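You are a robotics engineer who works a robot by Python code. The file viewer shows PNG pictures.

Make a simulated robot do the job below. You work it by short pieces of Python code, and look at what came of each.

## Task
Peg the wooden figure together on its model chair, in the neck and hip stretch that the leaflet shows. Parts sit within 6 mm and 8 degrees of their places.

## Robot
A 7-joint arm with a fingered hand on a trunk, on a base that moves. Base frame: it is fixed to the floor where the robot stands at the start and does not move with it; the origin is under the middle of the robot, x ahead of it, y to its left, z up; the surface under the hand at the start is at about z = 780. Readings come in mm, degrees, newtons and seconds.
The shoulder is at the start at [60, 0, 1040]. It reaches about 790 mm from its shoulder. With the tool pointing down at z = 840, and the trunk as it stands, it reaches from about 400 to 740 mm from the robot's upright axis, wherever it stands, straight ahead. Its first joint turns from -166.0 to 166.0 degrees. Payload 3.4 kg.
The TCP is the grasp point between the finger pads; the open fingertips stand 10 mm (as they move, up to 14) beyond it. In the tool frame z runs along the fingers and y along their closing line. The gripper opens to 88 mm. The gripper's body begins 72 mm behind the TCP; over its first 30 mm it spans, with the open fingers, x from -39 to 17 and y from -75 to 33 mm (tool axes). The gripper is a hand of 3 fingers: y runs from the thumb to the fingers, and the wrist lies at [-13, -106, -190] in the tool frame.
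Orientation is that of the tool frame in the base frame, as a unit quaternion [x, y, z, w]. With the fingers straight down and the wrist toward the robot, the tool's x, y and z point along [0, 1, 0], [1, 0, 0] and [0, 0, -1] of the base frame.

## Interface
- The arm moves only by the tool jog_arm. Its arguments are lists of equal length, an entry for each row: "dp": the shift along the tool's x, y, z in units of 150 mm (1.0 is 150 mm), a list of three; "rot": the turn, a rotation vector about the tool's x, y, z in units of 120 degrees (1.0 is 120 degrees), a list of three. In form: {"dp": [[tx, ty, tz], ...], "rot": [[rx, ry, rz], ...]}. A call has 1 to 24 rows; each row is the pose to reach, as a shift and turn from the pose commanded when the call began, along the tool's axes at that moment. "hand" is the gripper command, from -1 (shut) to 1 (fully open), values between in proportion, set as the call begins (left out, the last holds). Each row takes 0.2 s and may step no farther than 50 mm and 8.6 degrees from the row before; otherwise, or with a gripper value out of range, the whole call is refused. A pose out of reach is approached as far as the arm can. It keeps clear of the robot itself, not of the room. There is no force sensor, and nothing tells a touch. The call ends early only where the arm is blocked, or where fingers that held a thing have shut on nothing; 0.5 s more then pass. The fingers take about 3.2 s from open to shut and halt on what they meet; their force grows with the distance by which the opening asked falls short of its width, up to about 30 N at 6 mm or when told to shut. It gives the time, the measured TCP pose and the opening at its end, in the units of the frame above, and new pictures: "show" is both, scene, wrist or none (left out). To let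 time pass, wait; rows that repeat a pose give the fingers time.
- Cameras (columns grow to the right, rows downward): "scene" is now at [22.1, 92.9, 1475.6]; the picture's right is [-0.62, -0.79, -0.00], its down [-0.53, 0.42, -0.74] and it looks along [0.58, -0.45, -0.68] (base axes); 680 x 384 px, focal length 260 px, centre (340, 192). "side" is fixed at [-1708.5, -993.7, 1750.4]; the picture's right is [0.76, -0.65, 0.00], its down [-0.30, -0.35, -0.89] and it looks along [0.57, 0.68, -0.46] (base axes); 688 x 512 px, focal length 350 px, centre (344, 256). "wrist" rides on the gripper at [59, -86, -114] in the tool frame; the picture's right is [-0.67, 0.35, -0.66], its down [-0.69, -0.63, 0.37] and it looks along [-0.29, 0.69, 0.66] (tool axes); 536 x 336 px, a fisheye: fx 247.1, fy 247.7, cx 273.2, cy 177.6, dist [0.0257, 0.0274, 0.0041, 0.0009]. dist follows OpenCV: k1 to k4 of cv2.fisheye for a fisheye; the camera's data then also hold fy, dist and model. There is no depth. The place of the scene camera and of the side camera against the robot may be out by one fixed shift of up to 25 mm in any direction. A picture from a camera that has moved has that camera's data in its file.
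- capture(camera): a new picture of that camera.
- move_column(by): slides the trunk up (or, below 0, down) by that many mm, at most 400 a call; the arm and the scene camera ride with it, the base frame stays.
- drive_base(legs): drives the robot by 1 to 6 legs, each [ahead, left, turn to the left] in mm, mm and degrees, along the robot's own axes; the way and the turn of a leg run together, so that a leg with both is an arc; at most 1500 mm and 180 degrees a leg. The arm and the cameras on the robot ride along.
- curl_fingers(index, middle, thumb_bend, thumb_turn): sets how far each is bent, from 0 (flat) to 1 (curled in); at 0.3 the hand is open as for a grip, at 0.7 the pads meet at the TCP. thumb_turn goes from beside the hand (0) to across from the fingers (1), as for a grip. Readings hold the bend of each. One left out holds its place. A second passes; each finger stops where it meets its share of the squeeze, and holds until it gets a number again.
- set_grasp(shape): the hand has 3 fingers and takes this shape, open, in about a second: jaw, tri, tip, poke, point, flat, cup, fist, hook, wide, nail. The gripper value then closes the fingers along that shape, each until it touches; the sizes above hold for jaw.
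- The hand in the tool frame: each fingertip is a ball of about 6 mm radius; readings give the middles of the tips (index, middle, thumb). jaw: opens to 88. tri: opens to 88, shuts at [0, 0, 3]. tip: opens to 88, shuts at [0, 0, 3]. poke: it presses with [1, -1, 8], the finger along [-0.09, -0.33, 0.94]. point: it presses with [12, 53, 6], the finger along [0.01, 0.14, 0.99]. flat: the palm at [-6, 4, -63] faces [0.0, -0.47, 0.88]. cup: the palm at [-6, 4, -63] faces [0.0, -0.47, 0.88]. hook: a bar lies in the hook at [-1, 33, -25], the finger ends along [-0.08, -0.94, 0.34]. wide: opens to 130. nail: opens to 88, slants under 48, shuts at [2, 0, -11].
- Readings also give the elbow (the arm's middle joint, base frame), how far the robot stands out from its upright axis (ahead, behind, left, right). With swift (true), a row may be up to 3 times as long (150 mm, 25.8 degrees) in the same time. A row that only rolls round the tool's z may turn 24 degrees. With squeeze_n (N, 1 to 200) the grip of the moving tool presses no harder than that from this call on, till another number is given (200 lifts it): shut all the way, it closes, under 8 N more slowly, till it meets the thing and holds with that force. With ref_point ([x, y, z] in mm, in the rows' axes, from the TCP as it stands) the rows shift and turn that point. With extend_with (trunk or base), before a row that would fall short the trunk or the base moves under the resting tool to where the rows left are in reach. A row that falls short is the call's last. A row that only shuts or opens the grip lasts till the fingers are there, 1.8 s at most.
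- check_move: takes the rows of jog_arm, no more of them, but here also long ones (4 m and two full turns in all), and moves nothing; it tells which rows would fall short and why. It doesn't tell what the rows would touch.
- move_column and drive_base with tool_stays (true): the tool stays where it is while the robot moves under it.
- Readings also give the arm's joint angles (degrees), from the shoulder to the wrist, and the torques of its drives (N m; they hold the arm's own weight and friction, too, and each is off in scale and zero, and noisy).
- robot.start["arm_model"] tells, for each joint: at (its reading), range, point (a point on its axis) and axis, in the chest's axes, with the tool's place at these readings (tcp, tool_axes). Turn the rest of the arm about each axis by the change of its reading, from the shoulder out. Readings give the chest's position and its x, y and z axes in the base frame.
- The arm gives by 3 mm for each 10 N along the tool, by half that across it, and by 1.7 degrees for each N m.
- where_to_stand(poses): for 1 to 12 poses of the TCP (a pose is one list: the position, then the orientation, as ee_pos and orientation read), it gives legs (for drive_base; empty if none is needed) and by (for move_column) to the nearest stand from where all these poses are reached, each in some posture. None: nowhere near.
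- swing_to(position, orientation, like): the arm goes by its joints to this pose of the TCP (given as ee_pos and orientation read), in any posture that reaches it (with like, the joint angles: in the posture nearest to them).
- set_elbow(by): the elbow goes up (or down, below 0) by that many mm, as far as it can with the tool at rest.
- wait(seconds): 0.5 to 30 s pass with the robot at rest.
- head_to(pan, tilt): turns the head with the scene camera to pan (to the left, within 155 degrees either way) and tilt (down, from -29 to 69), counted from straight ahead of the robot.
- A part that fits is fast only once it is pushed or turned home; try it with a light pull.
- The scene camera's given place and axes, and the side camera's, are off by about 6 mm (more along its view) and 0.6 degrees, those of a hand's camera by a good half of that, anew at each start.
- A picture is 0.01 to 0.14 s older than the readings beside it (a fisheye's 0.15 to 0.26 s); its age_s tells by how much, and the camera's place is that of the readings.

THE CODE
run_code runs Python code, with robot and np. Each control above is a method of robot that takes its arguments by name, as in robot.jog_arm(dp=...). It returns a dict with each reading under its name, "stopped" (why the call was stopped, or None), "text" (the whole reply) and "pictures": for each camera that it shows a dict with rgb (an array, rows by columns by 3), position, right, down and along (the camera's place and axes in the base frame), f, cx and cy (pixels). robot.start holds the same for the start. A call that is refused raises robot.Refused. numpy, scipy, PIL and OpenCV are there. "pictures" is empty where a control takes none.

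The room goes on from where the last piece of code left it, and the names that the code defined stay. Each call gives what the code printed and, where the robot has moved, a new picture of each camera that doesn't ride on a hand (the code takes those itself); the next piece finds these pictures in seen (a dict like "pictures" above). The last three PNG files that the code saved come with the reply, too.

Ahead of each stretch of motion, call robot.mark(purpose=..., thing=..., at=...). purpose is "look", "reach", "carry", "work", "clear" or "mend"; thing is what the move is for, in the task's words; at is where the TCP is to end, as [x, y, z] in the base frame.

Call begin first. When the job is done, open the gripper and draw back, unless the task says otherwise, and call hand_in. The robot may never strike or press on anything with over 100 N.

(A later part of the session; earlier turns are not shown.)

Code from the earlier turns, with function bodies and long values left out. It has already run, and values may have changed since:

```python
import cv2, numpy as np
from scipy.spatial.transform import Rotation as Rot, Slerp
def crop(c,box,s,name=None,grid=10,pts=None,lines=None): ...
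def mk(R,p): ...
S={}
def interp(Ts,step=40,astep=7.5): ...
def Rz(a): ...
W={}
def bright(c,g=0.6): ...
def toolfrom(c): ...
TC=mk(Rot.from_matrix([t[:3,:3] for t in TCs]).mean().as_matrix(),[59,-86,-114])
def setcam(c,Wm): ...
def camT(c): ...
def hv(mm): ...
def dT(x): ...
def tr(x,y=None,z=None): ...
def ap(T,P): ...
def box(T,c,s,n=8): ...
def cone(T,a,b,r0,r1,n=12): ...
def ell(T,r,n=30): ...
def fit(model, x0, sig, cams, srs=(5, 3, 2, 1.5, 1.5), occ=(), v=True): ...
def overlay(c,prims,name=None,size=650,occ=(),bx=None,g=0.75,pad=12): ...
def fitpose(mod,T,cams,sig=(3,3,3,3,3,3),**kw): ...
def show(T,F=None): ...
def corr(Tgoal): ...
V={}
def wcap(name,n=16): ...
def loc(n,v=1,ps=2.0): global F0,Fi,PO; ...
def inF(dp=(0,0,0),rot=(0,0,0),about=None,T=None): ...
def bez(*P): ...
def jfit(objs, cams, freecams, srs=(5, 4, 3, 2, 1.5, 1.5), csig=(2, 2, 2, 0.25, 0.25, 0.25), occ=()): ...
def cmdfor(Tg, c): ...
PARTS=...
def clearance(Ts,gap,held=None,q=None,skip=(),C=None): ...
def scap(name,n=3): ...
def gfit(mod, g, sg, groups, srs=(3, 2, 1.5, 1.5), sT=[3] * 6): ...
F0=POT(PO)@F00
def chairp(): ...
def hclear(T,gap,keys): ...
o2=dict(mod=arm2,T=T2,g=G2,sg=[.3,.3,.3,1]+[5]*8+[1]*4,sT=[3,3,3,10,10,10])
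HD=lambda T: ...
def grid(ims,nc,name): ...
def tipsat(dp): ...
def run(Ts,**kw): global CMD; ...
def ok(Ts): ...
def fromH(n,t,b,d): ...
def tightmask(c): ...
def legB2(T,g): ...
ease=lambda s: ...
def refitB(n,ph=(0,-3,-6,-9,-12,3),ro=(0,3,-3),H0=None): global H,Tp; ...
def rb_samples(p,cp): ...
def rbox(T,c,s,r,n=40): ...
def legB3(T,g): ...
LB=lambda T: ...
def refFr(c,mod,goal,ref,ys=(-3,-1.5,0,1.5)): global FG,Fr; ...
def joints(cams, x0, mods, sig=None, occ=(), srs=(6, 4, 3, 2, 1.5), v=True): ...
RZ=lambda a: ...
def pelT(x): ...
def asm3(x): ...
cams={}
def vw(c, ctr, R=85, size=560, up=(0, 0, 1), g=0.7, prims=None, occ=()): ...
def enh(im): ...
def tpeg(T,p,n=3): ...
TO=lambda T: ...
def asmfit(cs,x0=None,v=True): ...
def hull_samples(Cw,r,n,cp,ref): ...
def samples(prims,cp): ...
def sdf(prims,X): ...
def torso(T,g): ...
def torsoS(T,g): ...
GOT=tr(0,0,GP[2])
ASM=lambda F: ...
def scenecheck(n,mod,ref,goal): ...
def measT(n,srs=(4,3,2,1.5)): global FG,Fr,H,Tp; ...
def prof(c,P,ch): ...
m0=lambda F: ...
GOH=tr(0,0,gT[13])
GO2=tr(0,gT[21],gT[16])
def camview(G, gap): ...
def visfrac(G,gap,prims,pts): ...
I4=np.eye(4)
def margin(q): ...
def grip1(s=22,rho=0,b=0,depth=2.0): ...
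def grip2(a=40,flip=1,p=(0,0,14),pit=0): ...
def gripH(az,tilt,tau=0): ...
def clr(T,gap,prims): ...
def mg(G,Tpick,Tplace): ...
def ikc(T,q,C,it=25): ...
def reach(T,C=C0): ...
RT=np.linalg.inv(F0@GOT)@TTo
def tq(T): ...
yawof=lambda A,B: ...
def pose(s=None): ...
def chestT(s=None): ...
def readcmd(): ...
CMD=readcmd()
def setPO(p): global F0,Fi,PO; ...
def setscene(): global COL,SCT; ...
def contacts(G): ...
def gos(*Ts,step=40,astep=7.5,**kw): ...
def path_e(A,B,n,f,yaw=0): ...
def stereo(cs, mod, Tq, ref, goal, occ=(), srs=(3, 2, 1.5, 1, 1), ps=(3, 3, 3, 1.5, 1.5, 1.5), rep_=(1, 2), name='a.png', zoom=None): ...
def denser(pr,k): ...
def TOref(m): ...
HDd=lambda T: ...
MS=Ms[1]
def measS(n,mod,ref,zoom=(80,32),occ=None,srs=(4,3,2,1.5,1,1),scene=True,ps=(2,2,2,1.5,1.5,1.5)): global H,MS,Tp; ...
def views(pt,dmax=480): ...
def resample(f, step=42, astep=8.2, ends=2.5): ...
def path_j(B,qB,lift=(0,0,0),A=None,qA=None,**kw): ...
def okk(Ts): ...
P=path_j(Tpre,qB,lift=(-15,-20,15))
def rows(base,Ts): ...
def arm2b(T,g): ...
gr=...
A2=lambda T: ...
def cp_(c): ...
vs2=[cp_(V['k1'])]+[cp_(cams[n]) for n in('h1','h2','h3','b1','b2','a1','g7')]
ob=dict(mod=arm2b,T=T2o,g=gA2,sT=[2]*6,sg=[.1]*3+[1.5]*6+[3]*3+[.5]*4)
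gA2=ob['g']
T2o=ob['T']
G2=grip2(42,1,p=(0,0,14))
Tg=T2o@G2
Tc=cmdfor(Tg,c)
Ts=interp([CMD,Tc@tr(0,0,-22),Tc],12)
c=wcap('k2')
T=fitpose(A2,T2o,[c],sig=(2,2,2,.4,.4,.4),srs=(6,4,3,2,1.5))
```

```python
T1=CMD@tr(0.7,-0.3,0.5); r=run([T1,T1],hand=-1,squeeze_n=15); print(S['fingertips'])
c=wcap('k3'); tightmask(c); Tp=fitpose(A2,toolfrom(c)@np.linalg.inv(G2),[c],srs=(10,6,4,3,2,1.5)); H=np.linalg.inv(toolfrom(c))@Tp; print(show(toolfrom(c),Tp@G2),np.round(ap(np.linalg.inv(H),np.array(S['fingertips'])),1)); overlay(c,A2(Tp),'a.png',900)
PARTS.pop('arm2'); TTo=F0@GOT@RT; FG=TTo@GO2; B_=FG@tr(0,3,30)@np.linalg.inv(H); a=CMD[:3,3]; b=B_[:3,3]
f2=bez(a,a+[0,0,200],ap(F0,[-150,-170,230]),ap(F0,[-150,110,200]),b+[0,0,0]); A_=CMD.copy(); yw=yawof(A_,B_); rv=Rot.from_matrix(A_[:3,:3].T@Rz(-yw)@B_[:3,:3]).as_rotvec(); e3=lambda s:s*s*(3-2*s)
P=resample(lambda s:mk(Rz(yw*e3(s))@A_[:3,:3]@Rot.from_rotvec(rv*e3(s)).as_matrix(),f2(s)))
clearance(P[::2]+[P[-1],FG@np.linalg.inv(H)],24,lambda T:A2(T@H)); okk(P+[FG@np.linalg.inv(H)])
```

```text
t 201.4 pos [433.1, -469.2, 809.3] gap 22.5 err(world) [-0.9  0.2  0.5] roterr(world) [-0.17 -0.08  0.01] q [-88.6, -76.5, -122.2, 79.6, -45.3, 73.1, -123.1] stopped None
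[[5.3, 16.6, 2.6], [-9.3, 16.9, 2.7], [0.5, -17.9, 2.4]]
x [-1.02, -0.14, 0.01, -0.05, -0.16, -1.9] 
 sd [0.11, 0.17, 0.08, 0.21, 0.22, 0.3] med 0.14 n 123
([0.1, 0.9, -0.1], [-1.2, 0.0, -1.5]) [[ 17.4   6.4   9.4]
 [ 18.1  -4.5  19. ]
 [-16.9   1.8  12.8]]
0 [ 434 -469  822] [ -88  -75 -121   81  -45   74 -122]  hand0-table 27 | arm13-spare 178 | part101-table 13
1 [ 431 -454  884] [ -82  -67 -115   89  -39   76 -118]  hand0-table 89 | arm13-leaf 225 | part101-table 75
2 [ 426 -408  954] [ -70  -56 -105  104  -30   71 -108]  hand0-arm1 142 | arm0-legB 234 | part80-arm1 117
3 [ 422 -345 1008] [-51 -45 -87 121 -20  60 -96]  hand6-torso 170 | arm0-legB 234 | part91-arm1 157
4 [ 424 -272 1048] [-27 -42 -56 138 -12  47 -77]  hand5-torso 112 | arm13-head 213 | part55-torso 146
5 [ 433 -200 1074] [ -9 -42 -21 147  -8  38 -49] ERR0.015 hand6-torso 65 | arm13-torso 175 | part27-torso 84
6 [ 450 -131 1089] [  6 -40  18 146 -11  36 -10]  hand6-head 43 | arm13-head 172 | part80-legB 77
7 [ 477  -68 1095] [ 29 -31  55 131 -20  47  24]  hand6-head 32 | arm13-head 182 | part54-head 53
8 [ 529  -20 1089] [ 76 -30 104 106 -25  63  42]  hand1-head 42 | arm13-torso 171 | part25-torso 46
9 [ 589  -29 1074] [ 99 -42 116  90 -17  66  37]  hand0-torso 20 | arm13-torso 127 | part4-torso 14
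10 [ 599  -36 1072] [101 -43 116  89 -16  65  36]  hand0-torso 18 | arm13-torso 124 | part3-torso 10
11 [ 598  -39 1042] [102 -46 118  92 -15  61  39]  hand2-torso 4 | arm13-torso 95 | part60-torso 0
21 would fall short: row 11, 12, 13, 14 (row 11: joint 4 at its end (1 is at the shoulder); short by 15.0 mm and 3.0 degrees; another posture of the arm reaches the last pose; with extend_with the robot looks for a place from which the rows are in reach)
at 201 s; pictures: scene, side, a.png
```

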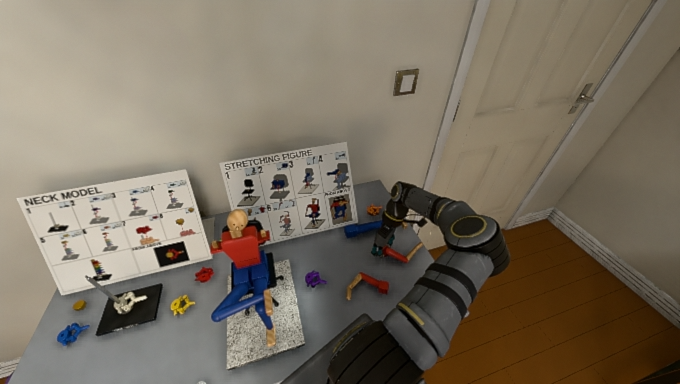

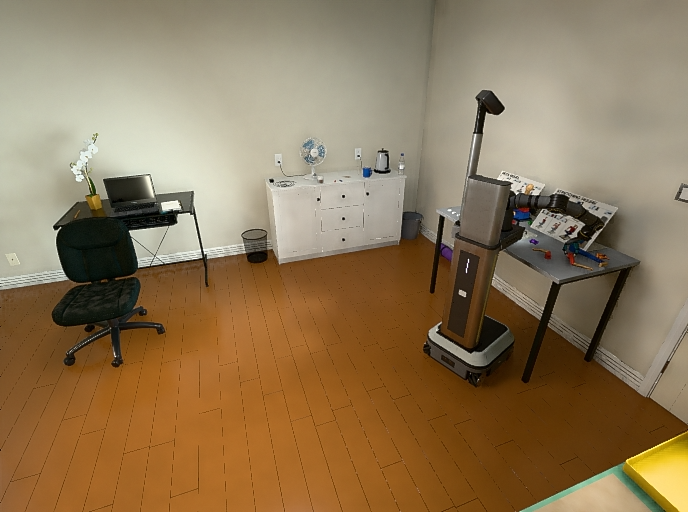

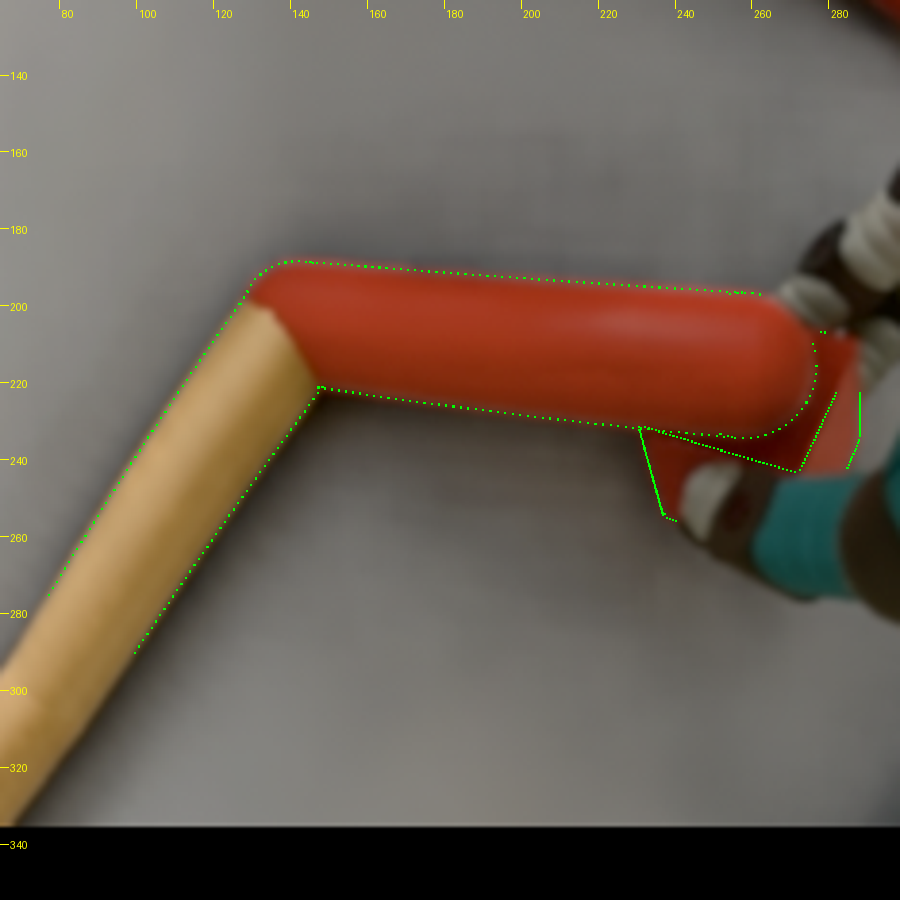

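```python
f2=bez(a,a+[0,0,220],ap(F0,[-40,-200,380]),ap(F0,[-40,130,370]),b+F0[:3,:3]@[0,20,50],b)
P=resample(lambda s:mk(Rz(yw*e3(s))@A_[:3,:3]@Rot.from_rotvec(rv*e3(s)).as_matrix(),f2(s)),step=46)
clearance(P[::2]+[P[-1],FG@np.linalg.inv(H)],24,lambda T:A2(T@H)); okk(P+[FG@np.linalg.inv(H)])
```

```text
0 [ 434 -469  822] [ -88  -75 -121   81  -44   74 -122]  hand0-table 27 | arm13-spare 178 | part101-table 14
1 [ 436 -459  891] [ -84  -67 -115   86  -40   78 -119]  hand0-table 96 | arm13-leaf 220 | part101-table 81
2 [ 442 -427  974] [ -78  -57 -106   93  -31   80 -111]  hand0-arm1 168 | arm0-legB 234 | part80-arm1 149
3 [ 454 -378 1049] [ -70  -47  -94  100  -21   78 -101]  hand6-torso 190 | arm0-legB 234 | part80-arm1 209
4 [ 471 -317 1113] [-58 -37 -77 106 -10  72 -88]  hand6-head 147 | arm13-head 233 | part25-torso 182
5 [ 493 -246 1162] [-43 -31 -54 112  -5  63 -69]  hand6-head 89 | arm13-head 203 | part55-head 117
6 [ 519 -170 1193] [-32 -26 -29 114 -10  54 -40]  hand3-head 55 | arm13-head 186 | part28-head 62
7 [ 546 -105 1199] [-24 -17  -7 110 -25  53  -6]  hand0-head 52 | arm13-head 188 | part4-head 45
8 [ 570  -55 1184] [-22  -3   7 101 -43  63  25]  hand2-head 61 | arm13-head 199 | part1-head 49
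9 [ 591  -26 1143] [-26  15  11  91 -54  77  46]  hand2-head 61 | arm13-torso 180 | part79-torso 45
10 [ 600  -32 1084] [-28  26   9  87 -57  83  57]  hand0-torso 30 | arm12-torso 127 | part78-torso 23
11 [ 599  -36 1072] [-28  27   9  89 -57  81  59]  hand0-torso 18 | arm12-torso 121 | part3-torso 10
12 [ 598  -39 1042] [-28  29   9  92 -58  79  63]  hand2-torso 4 | arm13-torso 95 | part60-torso 0
23 every row is in reach
at 201 s; pictures: scene, side
```

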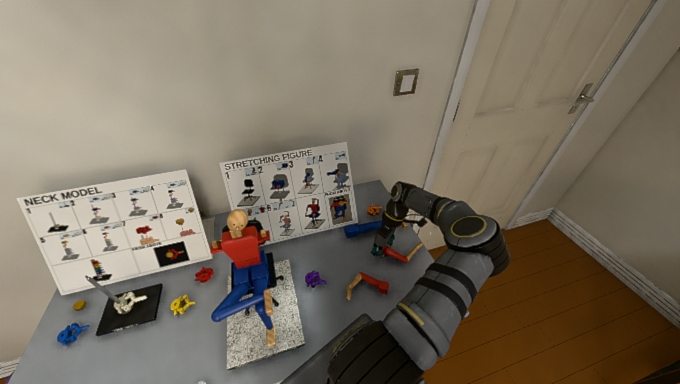

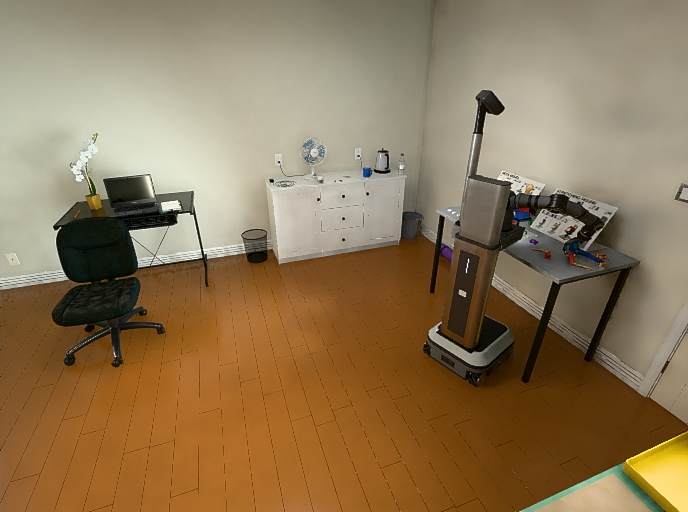

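```python
robot.mark(purpose='carry',thing='arm that reaches to the knee',at=(FG@np.linalg.inv(H))[:3,3].round().tolist())
r=run(P+[P[-1]]*2); SF=dict(S); setscene()
def TOH(m): return TOref(m)+HD(m@TTo@GOH@tr(0,0,-0.7))[::2]
A2d=lambda T:denser(A2(T)[:1],1.5)+A2(T)[1:]
c=wcap('k4'); tightmask(c); Tp=fitpose(A2,toolfrom(c)@H,[c],srs=(10,6,4,3,2,1.5)); H=np.linalg.inv(toolfrom(c))@Tp; print(show(toolfrom(c),Tp@G2))
c=measS('k4',A2d,TOH,zoom=(110,40),srs=(3,2,1.5,1,1),scene=False)
s_=scap('k4',10); setcam(s_,np.linalg.inv(MS)@camT(s_)); overlay(s_,A2(Tp)+TOH(I4),'b.png',900)
```

```text
t 207.2 pos [601.0, -35.6, 1072.4] gap 21.9 err(world) [2.1 0.5 0.7] roterr(world) [-0.1   0.16  0.1 ] q [-30.8, 27.0, 4.3, 88.7, -55.6, 80.0, 58.2] stopped None
x [-0.66, -0.15, -0.24, -1.03, 0.5, 0.31] 
 sd [0.13, 0.17, 0.09, 0.22, 0.22, 0.33] med 0.22 n 127
([-0.2, 1.5, -0.3], [-1.3, 1.1, -1.0])
loc k4 {'plate': (100, 0.07), 'L1': (201, 0.11)} plate [ 2.   -0.35  0.06] sd [0.57 0.43 0.18] [0. 0. 0.] vis-read [-0.2 -0.2  0.5]
PART in goal ([2.2, 3.1, 30.1], [-1.2, 1.0, -0.2]) cam shifts [-0.1, 0.0, -0.0, -0.0, -0.0, 0.0]
tool in part ([1.4, 3.5, 15.2], [179.3, 40.8, 91.2]) F [0. 0. 0.] [[4.9, 16.3, 3.3], [-9.3, 16.9, 2.7], [0.9, -18.6, 1.9]]
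at 207 s; pictures: scene, side, a.png, b.png
```

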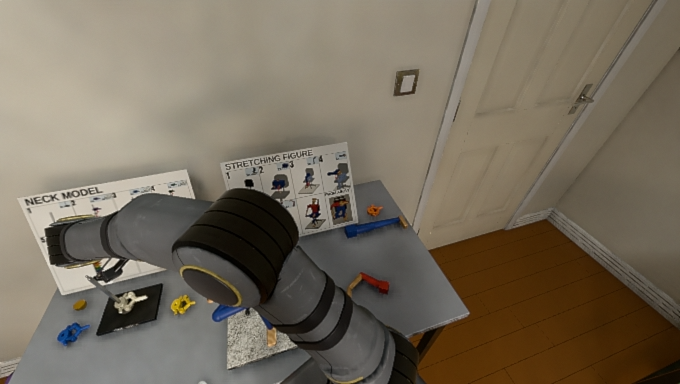

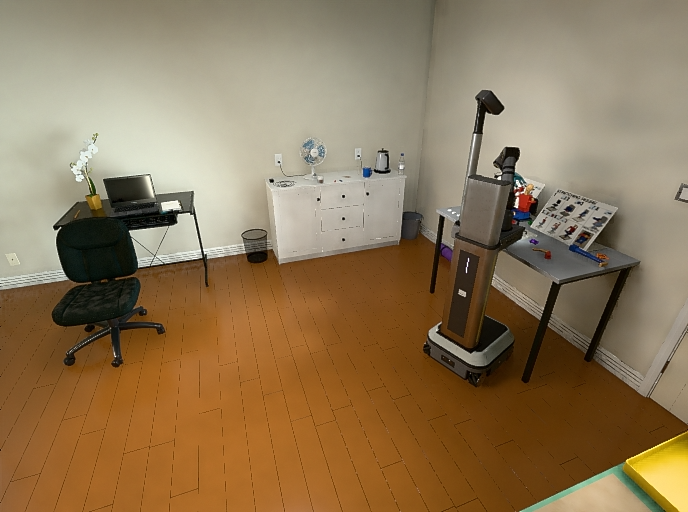

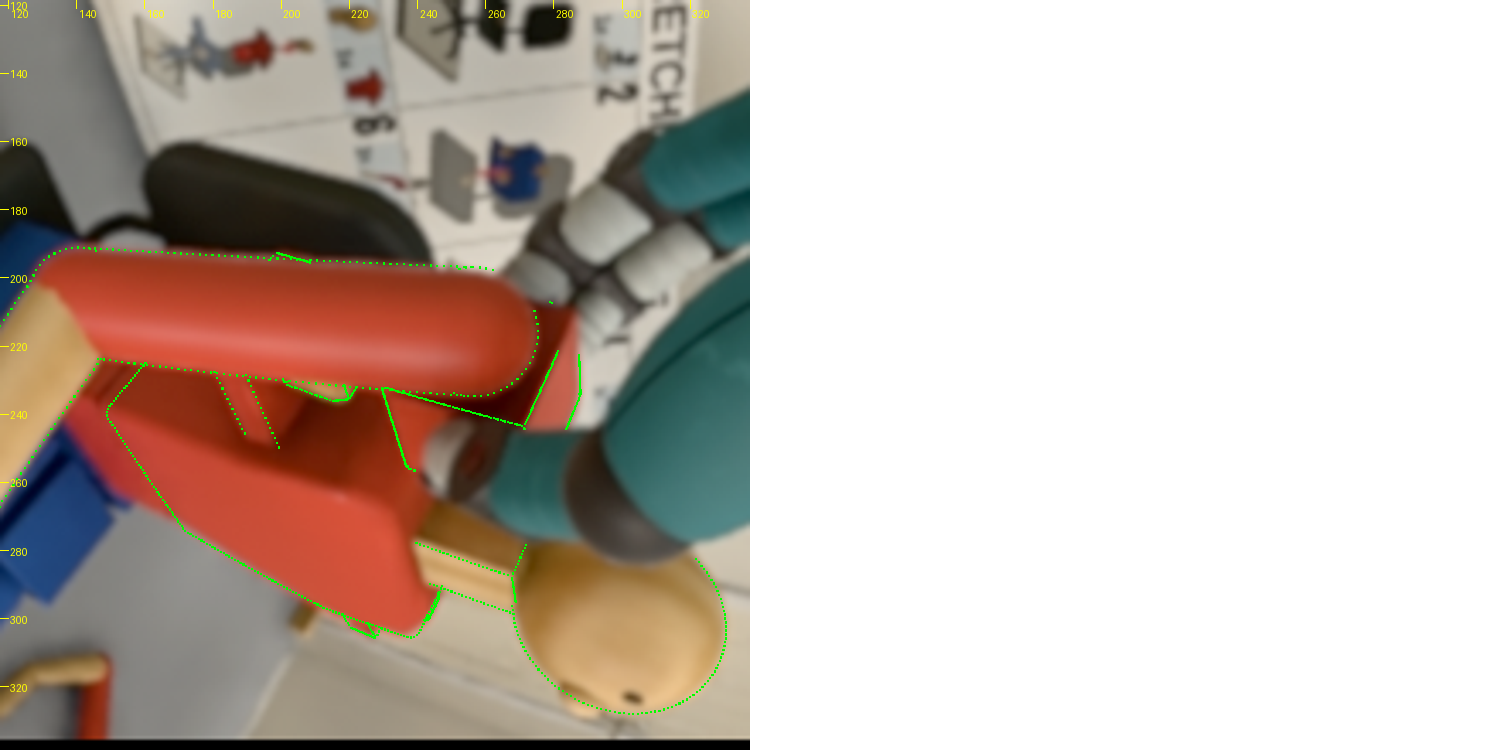

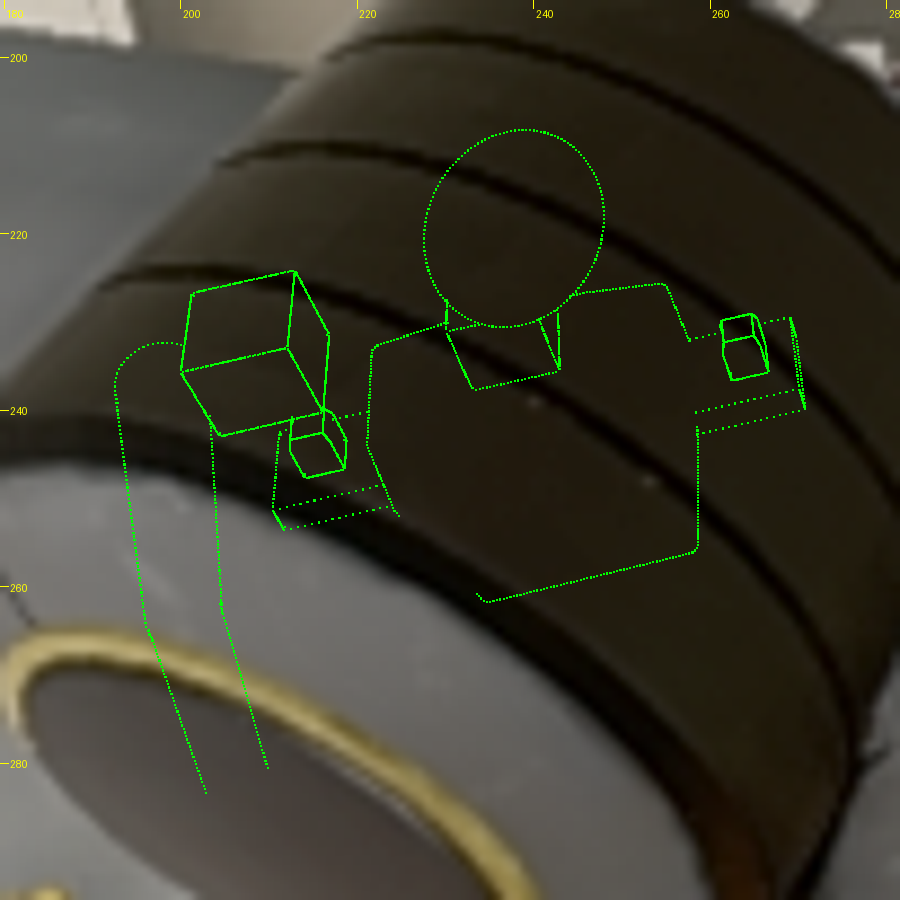

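```python
r=gos(corr(FG@tr(0,0.2,18.5)),step=6); SF=dict(S)
c=measS('k5',A2d,TOH,zoom=(110,40),srs=(3,2,1.5,1,1),scene=False,ps=(1,1,1,1,1,1))
```

```text
t 208.5 pos [595.8, -37.9, 1060.5] gap 21.9 err(world) [0.4 0.2 0.4] roterr(world) [ 0.1   0.14 -0.18] q [-31.1, 25.6, 4.1, 92.7, -56.3, 77.5, 61.8] stopped None
loc k5 {'plate': (118, 0.07), 'L1': (187, 0.1)} plate [ 2.   -0.35  0.06] sd [0.49 0.42 0.16] [0. 0. 0.] vis-read [-0.1 -0.7  1. ]
PART in goal ([-1.8, -1.9, 19.9], [0.2, 0.5, 0.4]) cam shifts [0.1, 0.2, -0.2, -0.3, -0.0, -0.1]
tool in part ([1.5, 3.7, 15.1], [179.1, 39.7, 91.0]) F [0. 0. 0.] [[4.9, 16.3, 3.3], [-9.3, 16.9, 2.7], [0.5, -18.9, 2.3]]
at 209 s; pictures: scene, side, a.png
```

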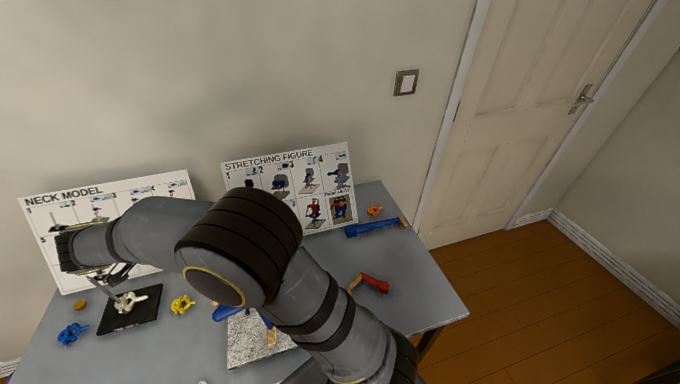

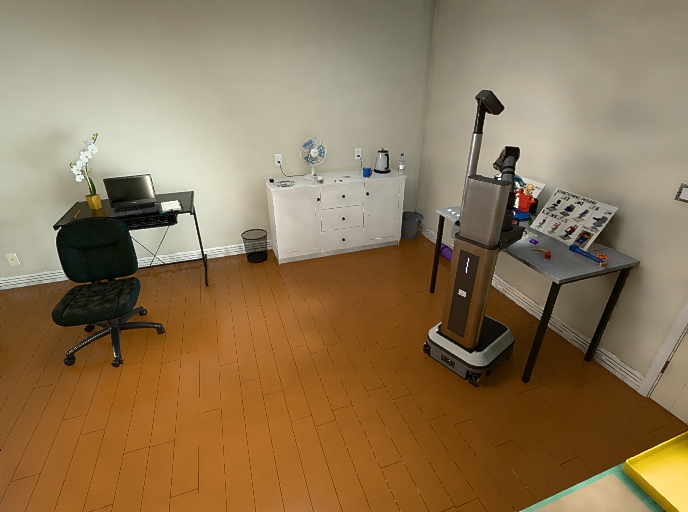

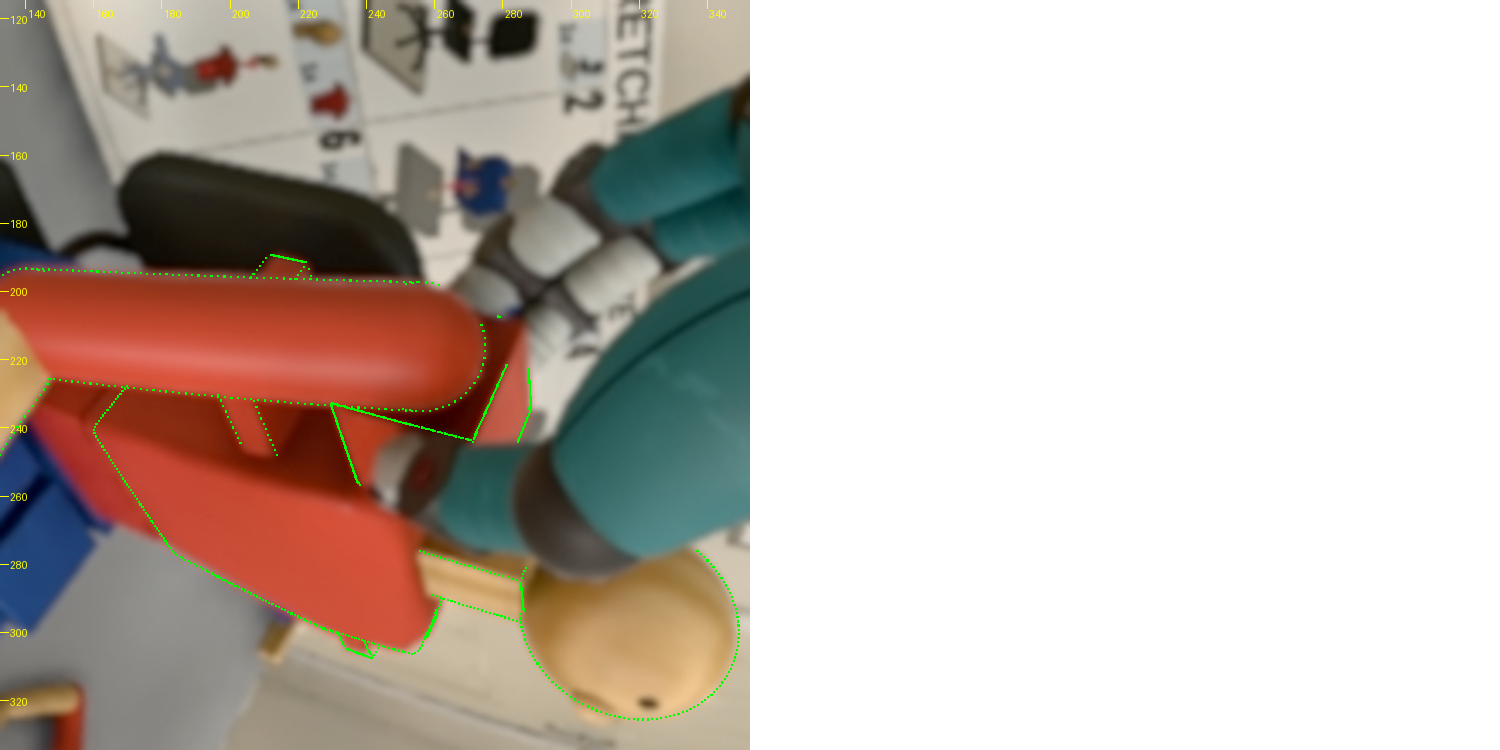

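```python
def bymap(n,Hh=None):
    c=V[n]; keep=camT(c); setcam(c,c['T']@TC); loc(n,ps=1e-3); T=toolfrom(c)@(H if Hh is None else Hh); c['map']=camT(c); print(n,'by map',show(T,FG),'ref-map',np.round(F0[:3,:3].T@((keep@np.linalg.inv(TC))[:3,3]-toolfrom(c)[:3,3]),1)); setcam(c,keep); return T
bymap('k4'); Tm=bymap('k5')
cs=[]
for n in('k4','k5'):
    c=cp_(V[n]); setcam(c,c['map']); c['mask']=np.zeros((336,536),np.uint8); cs.append(c)
cs.append(V['t10'])
Hq=H
def occf(c): return chairp()[:2]+(A2(toolfrom(c)@Hq) if c['name'][0]=='k' else [])
x=fit(lambda x,c:(TOH if c['name'][0]=='k' else TOref)(FG@dT(x)@np.linalg.inv(FG)),np.zeros(6),[1,1,1,.5,.5,1],cs,occ=occf,srs=(3,2,1.5))
```

```text
loc k4 {'plate': (100, 0.07), 'L1': (201, 0.11)} plate [ 2.   -0.35  0.06] sd [0.57 0.43 0.18] [0. 0. 0.] vis-read [-0.2 -0.2  0.5]
k4 by map ([0.9, 3.3, 31.1], [-2.2, 0.7, 0.3]) ref-map [ 1.2 -0.8 -0.8]
loc k5 {'plate': (118, 0.07), 'L1': (187, 0.1)} plate [ 2.   -0.35  0.06] sd [0.49 0.42 0.16] [0. 0. 0.] vis-read [-0.1 -0.7  1. ]
k5 by map ([-2.5, -0.9, 19.6], [-0.9, -0.3, 0.4]) ref-map [ 0.9 -0.9  0.2]
x [-0.31, 0.04, 0.21, -0.31, -0.52, 0.17] 
 sd [0.06, 0.04, 0.09, 0.07, 0.06, 0.05] med 0.43 n 501
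at 209 s; pictures: none, as the robot has not moved
```

```python
r=gos(inF((1.8,1.2,-2.0)))
c=measS('k6',A2d,TOH,zoom=(110,40),srs=(3,2,1.5,1,1),scene=False,ps=(1,1,1,1,1,1)); Tm=bymap('k6')
```

```text
t 209.4 pos [599.0, -37.6, 1059.5] gap 21.9 err(world) [ 1.5 -0.   1.4] roterr(world) [ 0.1   0.14 -0.18] q [-31.0, 26.3, 4.0, 92.3, -56.4, 77.4, 62.0] stopped None
loc k6 {'plate': (118, 0.07), 'L1': (182, 0.1)} plate [ 2.   -0.35  0.06] sd [0.48 0.41 0.16] [0. 0. 0.] vis-read [-1.3 -0.6 -0.4]
PART in goal ([0.2, -0.5, 16.4], [0.1, 0.2, -0.0]) cam shifts [-0.2, 0.1, 0.2, 0.2, -0.0, 0.2]
tool in part ([1.6, 3.8, 15.1], [179.0, 40.6, 90.7]) F [-0.2 -1.  -1.1] [[4.9, 16.3, 3.3], [-9.3, 16.9, 2.7], [0.5, -18.9, 2.3]]
loc k6 {'plate': (118, 0.07), 'L1': (182, 0.1)} plate [ 2.   -0.35  0.06] sd [0.48 0.41 0.16] [0. 0. 0.] vis-read [-1.3 -0.6 -0.4]
k6 by map ([-0.9, 0.4, 17.1], [0.0, -0.2, 0.5]) ref-map [ 1.  -1.  -0.6]
at 209 s; pictures: scene, side, a.png
```

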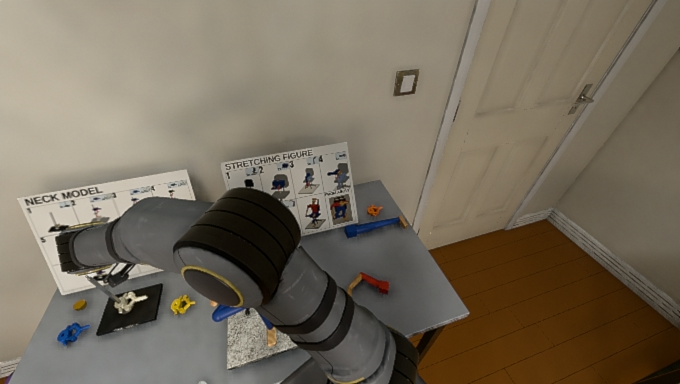

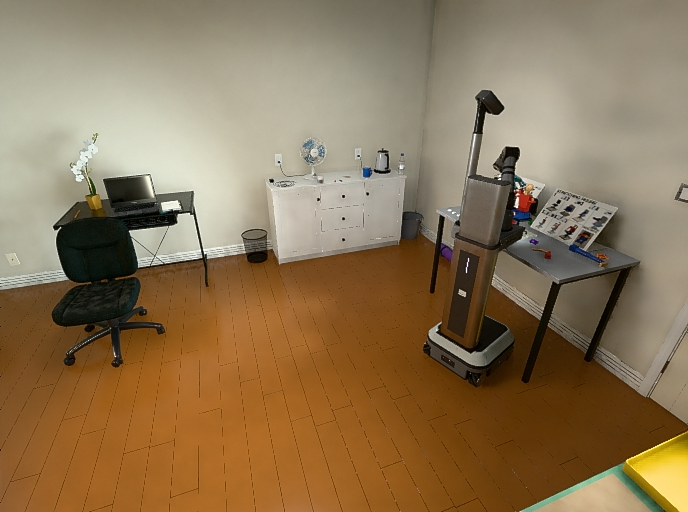

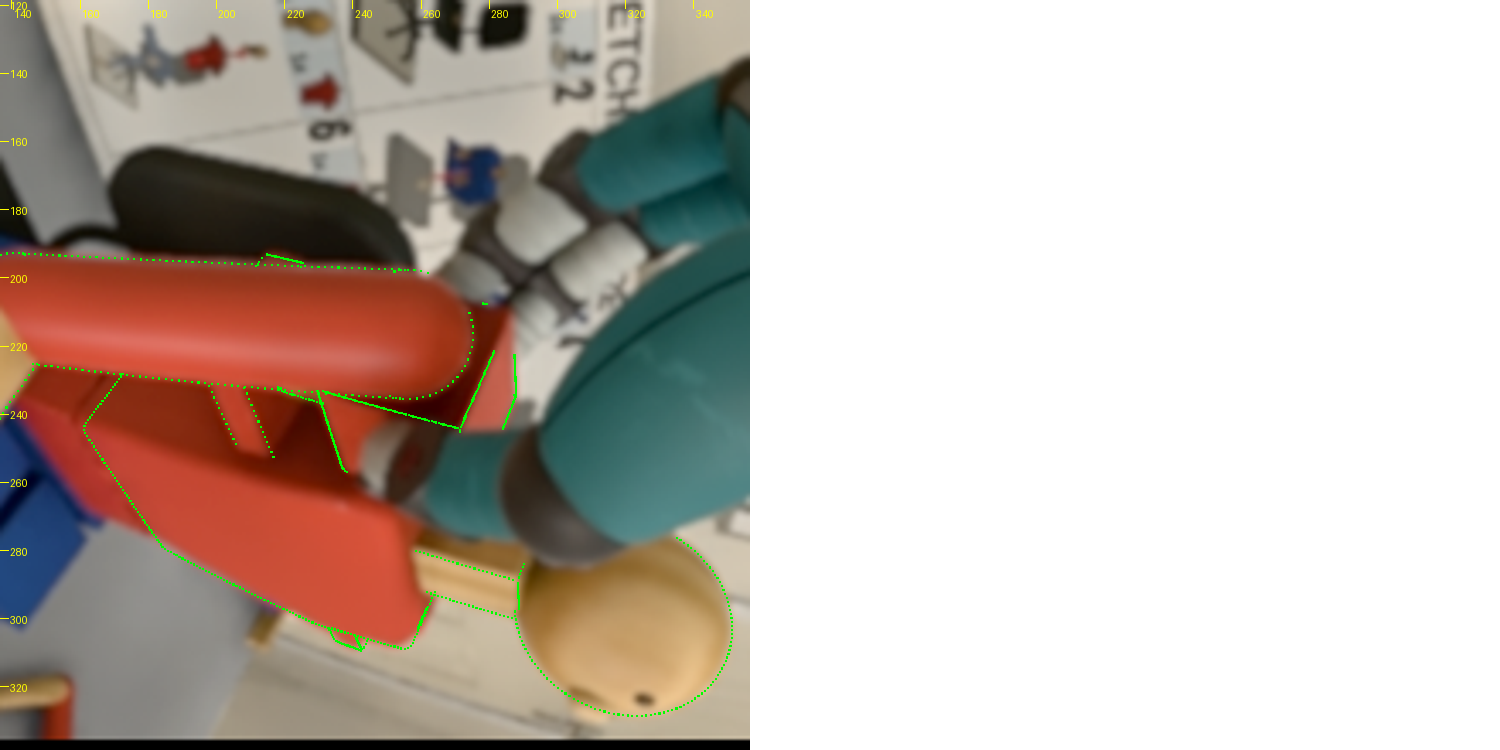

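```python
r=gos(inF((0.1,0.1,-6.5)),step=2.3)
c=measS('k7',A2d,TOH,zoom=(110,40),srs=(4,3,2,1.5,1,1),scene=False,ps=(1,1,1,1.5,1.5,1.5)); Tm=bymap('k7')
```

```text
t 210.7 pos [597.4, -38.6, 1052.3] gap 22.3 err(world) [-0.2 -1.1  0.7] roterr(world) [ 0.07  0.25 -0.11] q [-31.1, 26.7, 3.9, 92.9, -56.6, 76.8, 62.8] stopped None
loc k7 {'plate': (127, 0.07), 'L1': (177, 0.1)} plate [ 2.   -0.35  0.06] sd [0.47 0.4  0.15] [0. 0. 0.] vis-read [-0.3  1.3  1.9]
PART in goal ([-1.1, 0.3, 11.8], [2.6, 1.6, 1.3]) cam shifts [-0.1, 0.3, 0.2, 0.2, -0.1, 0.1]
tool in part ([2.0, 3.6, 14.7], [177.3, 43.5, 88.4]) F [-0.8  0.6 -0.4] [[4.9, 16.3, 3.3], [-8.5, 15.9, 3.7], [1.4, -18.4, 2.1]]
loc k7 {'plate': (127, 0.07), 'L1': (177, 0.1)} plate [ 2.   -0.35  0.06] sd [0.47 0.4  0.15] [0. 0. 0.] vis-read [-0.3  1.3  1.9]
k7 by map ([-2.4, 1.8, 12.5], [2.9, 1.0, 1.9]) ref-map [ 1.2 -1.2 -0.6]
at 211 s; pictures: scene, side, a.png
```

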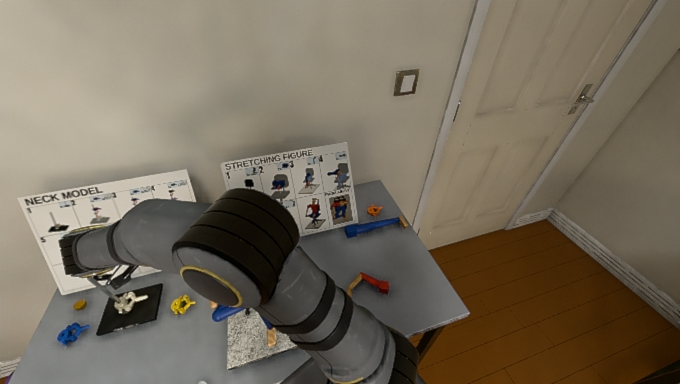

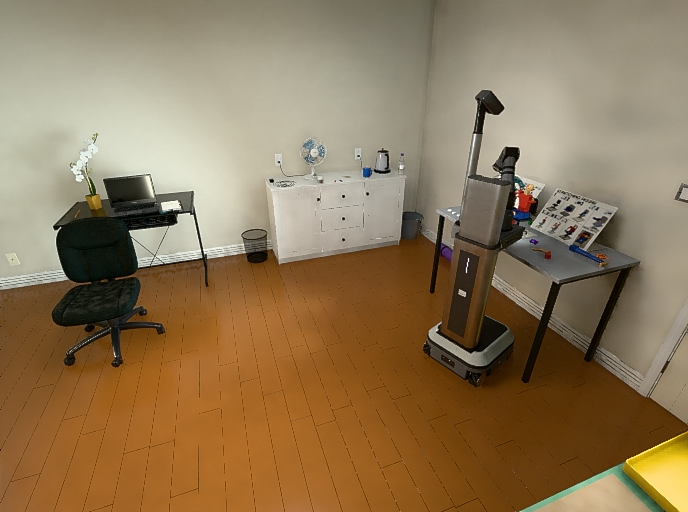

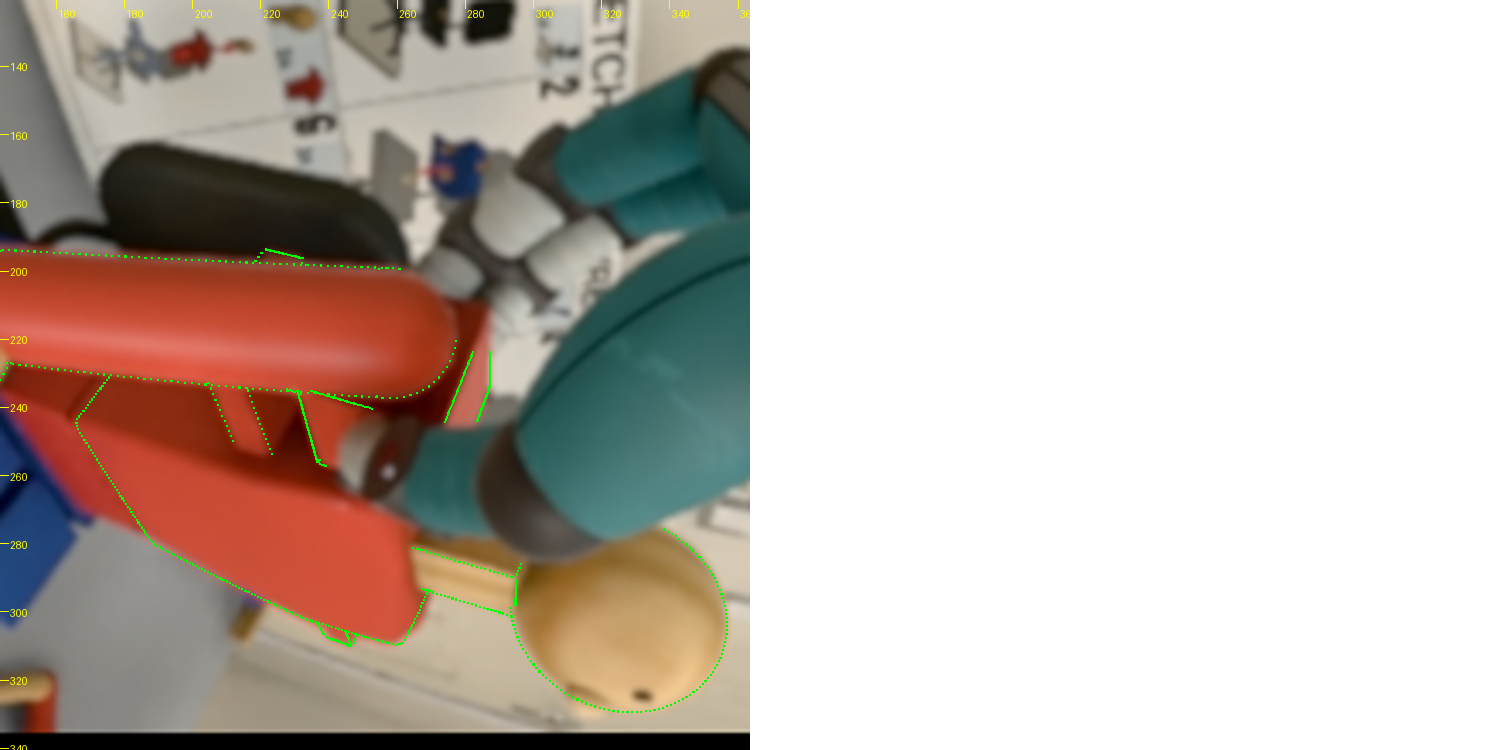

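```python
robot.mark(purpose='work',thing='arm that reaches to the knee',at=(CMD[:3,3]-[0,0,11]).round().tolist())
r=gos(inF((0,0.5,-4.5)),step=2.3)
c=measS('k8',A2d,TOH,zoom=(110,40),srs=(6,4,3,2,1.5,1,1),scene=False,ps=(1,1,1,1.5,1.5,1.5)); Tm=bymap('k8')
```

```text
t 211.8 pos [598.2, -38.3, 1047.3] gap 22.3 err(world) [ 0.4 -1.2  0.2] roterr(world) [ 0.1   0.14 -0.18] q [-33.5, 27.3, 0.9, 92.8, -55.6, 75.7, 62.8] stopped None
loc k8 {'plate': (125, 0.08), 'L1': (170, 0.09)} plate [ 2.   -0.35  0.06] sd [0.46 0.4  0.14] [0. 0. 0.] vis-read [-0.2  0.8  0.3]
PART in goal ([-0.9, -0.3, 4.6], [-0.9, -1.0, 0.8]) cam shifts [-0.0, -0.1, 0.1, 0.1, -0.1, -0.0]
tool in part ([2.4, 2.7, 15.0], [-179.4, 40.3, 91.8]) F [-0.7 -0.7 -1. ] [[4.9, 16.3, 3.3], [-8.5, 15.9, 3.7], [1.4, -18.4, 2.1]]
loc k8 {'plate': (125, 0.08), 'L1': (170, 0.09)} plate [ 2.   -0.35  0.06] sd [0.46 0.4  0.14] [0. 0. 0.] vis-read [-0.2  0.8  0.3]
k8 by map ([-1.2, 2.0, 5.7], [-0.2, -1.5, 0.6]) ref-map [ 0.4 -2.2 -1.1]
at 212 s; pictures: scene, side, a.png
```

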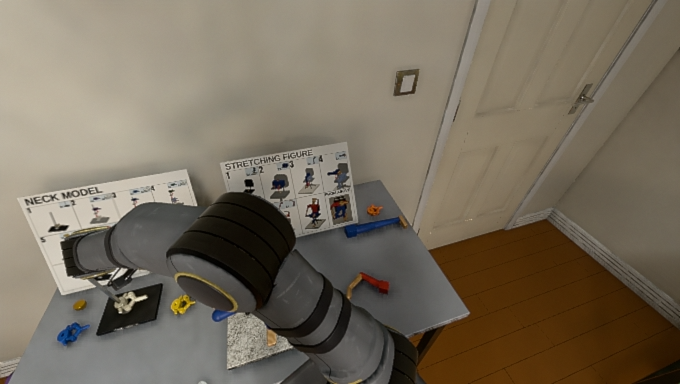

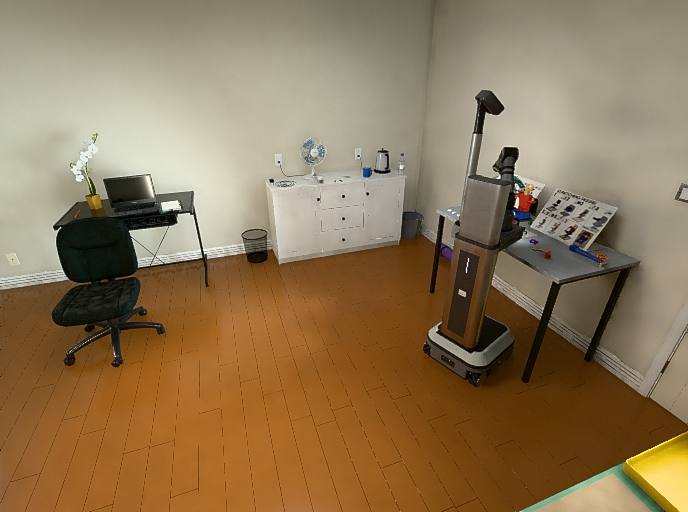

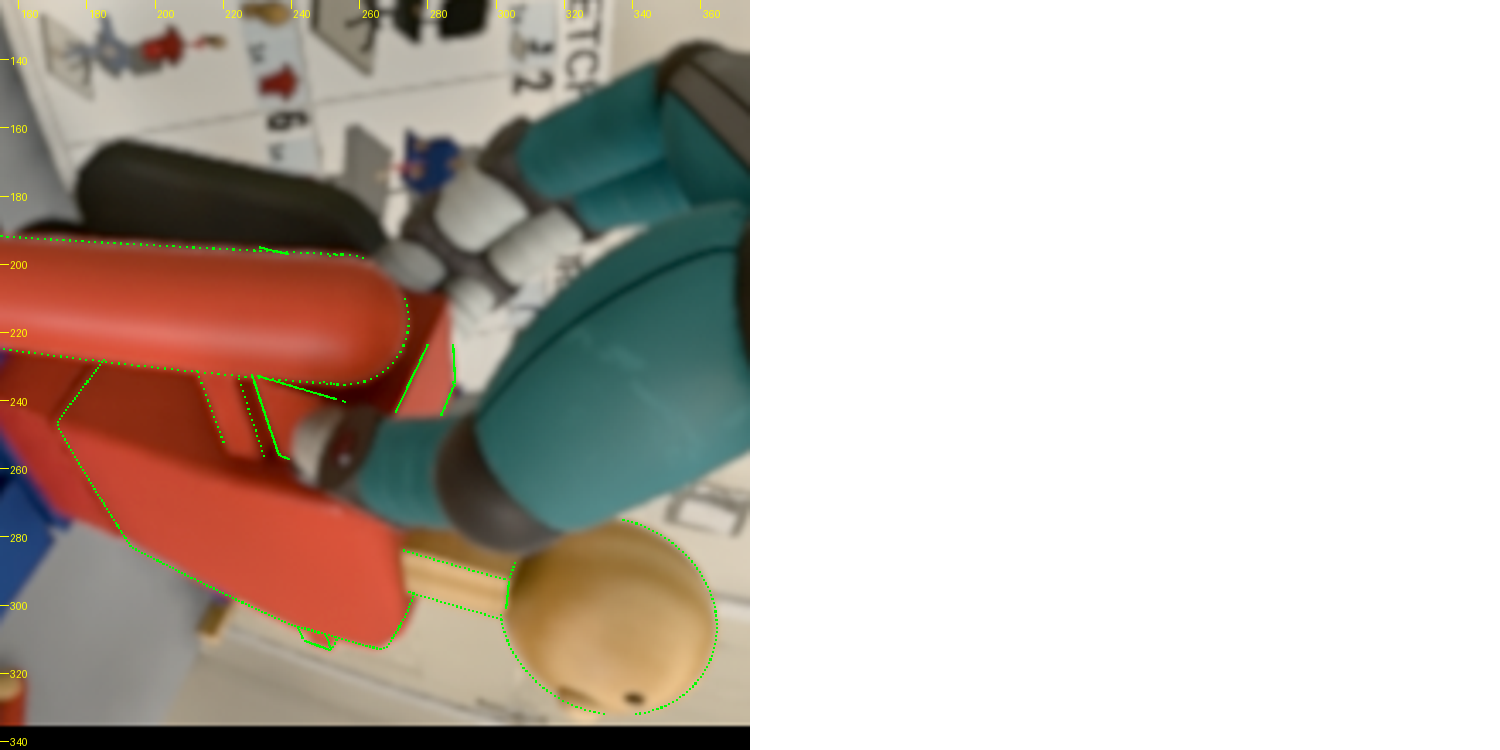

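```python
r=gos(inF((0.3,-0.4,-7.6)),step=2.6)
c=measS('k9',A2d,TOH,zoom=(110,40),srs=(6,4,3,2,1.5,1,1),scene=False,ps=(1,1,1,1.5,1.5,1.5)); Tm=bymap('k9'); crop(bright(c,0.7),(190,180,300,290),8,'b.png',grid=20)
```

```text
t 213.1 pos [598.4, -37.3, 1040.8] gap 22.5 err(world) [0.5 0.2 1.3] roterr(world) [ 0.1   0.14 -0.18] q [-33.6, 27.9, 0.8, 93.1, -55.8, 75.1, 63.6] stopped None
loc k9 {'plate': (134, 0.07), 'L1': (167, 0.11)} plate [ 2.   -0.35  0.06] sd [0.44 0.39 0.14] [0. 0. 0.] vis-read [-0.3 -0.1  0.9]
PART in goal ([-0.9, -0.0, -0.6], [-1.4, 0.7, 0.1]) cam shifts [-0.1, 0.3, 0.1, 0.1, -0.0, 0.1]
tool in part ([2.3, 3.0, 14.5], [178.2, 39.8, 90.6]) F [-0.4  0.7  3. ] [[4.9, 16.3, 3.3], [-8.5, 15.9, 3.7], [1.4, -18.4, 2.1]]
loc k9 {'plate': (134, 0.07), 'L1': (167, 0.11)} plate [ 2.   -0.35  0.06] sd [0.44 0.39 0.14] [0. 0. 0.] vis-read [-0.3 -0.1  0.9]
k9 by map ([-1.4, 1.7, 0.5], [-0.8, 0.4, 0.2]) ref-map [ 0.3 -1.4 -1. ]
at 213 s; pictures: scene, side, a.png, b.png
```

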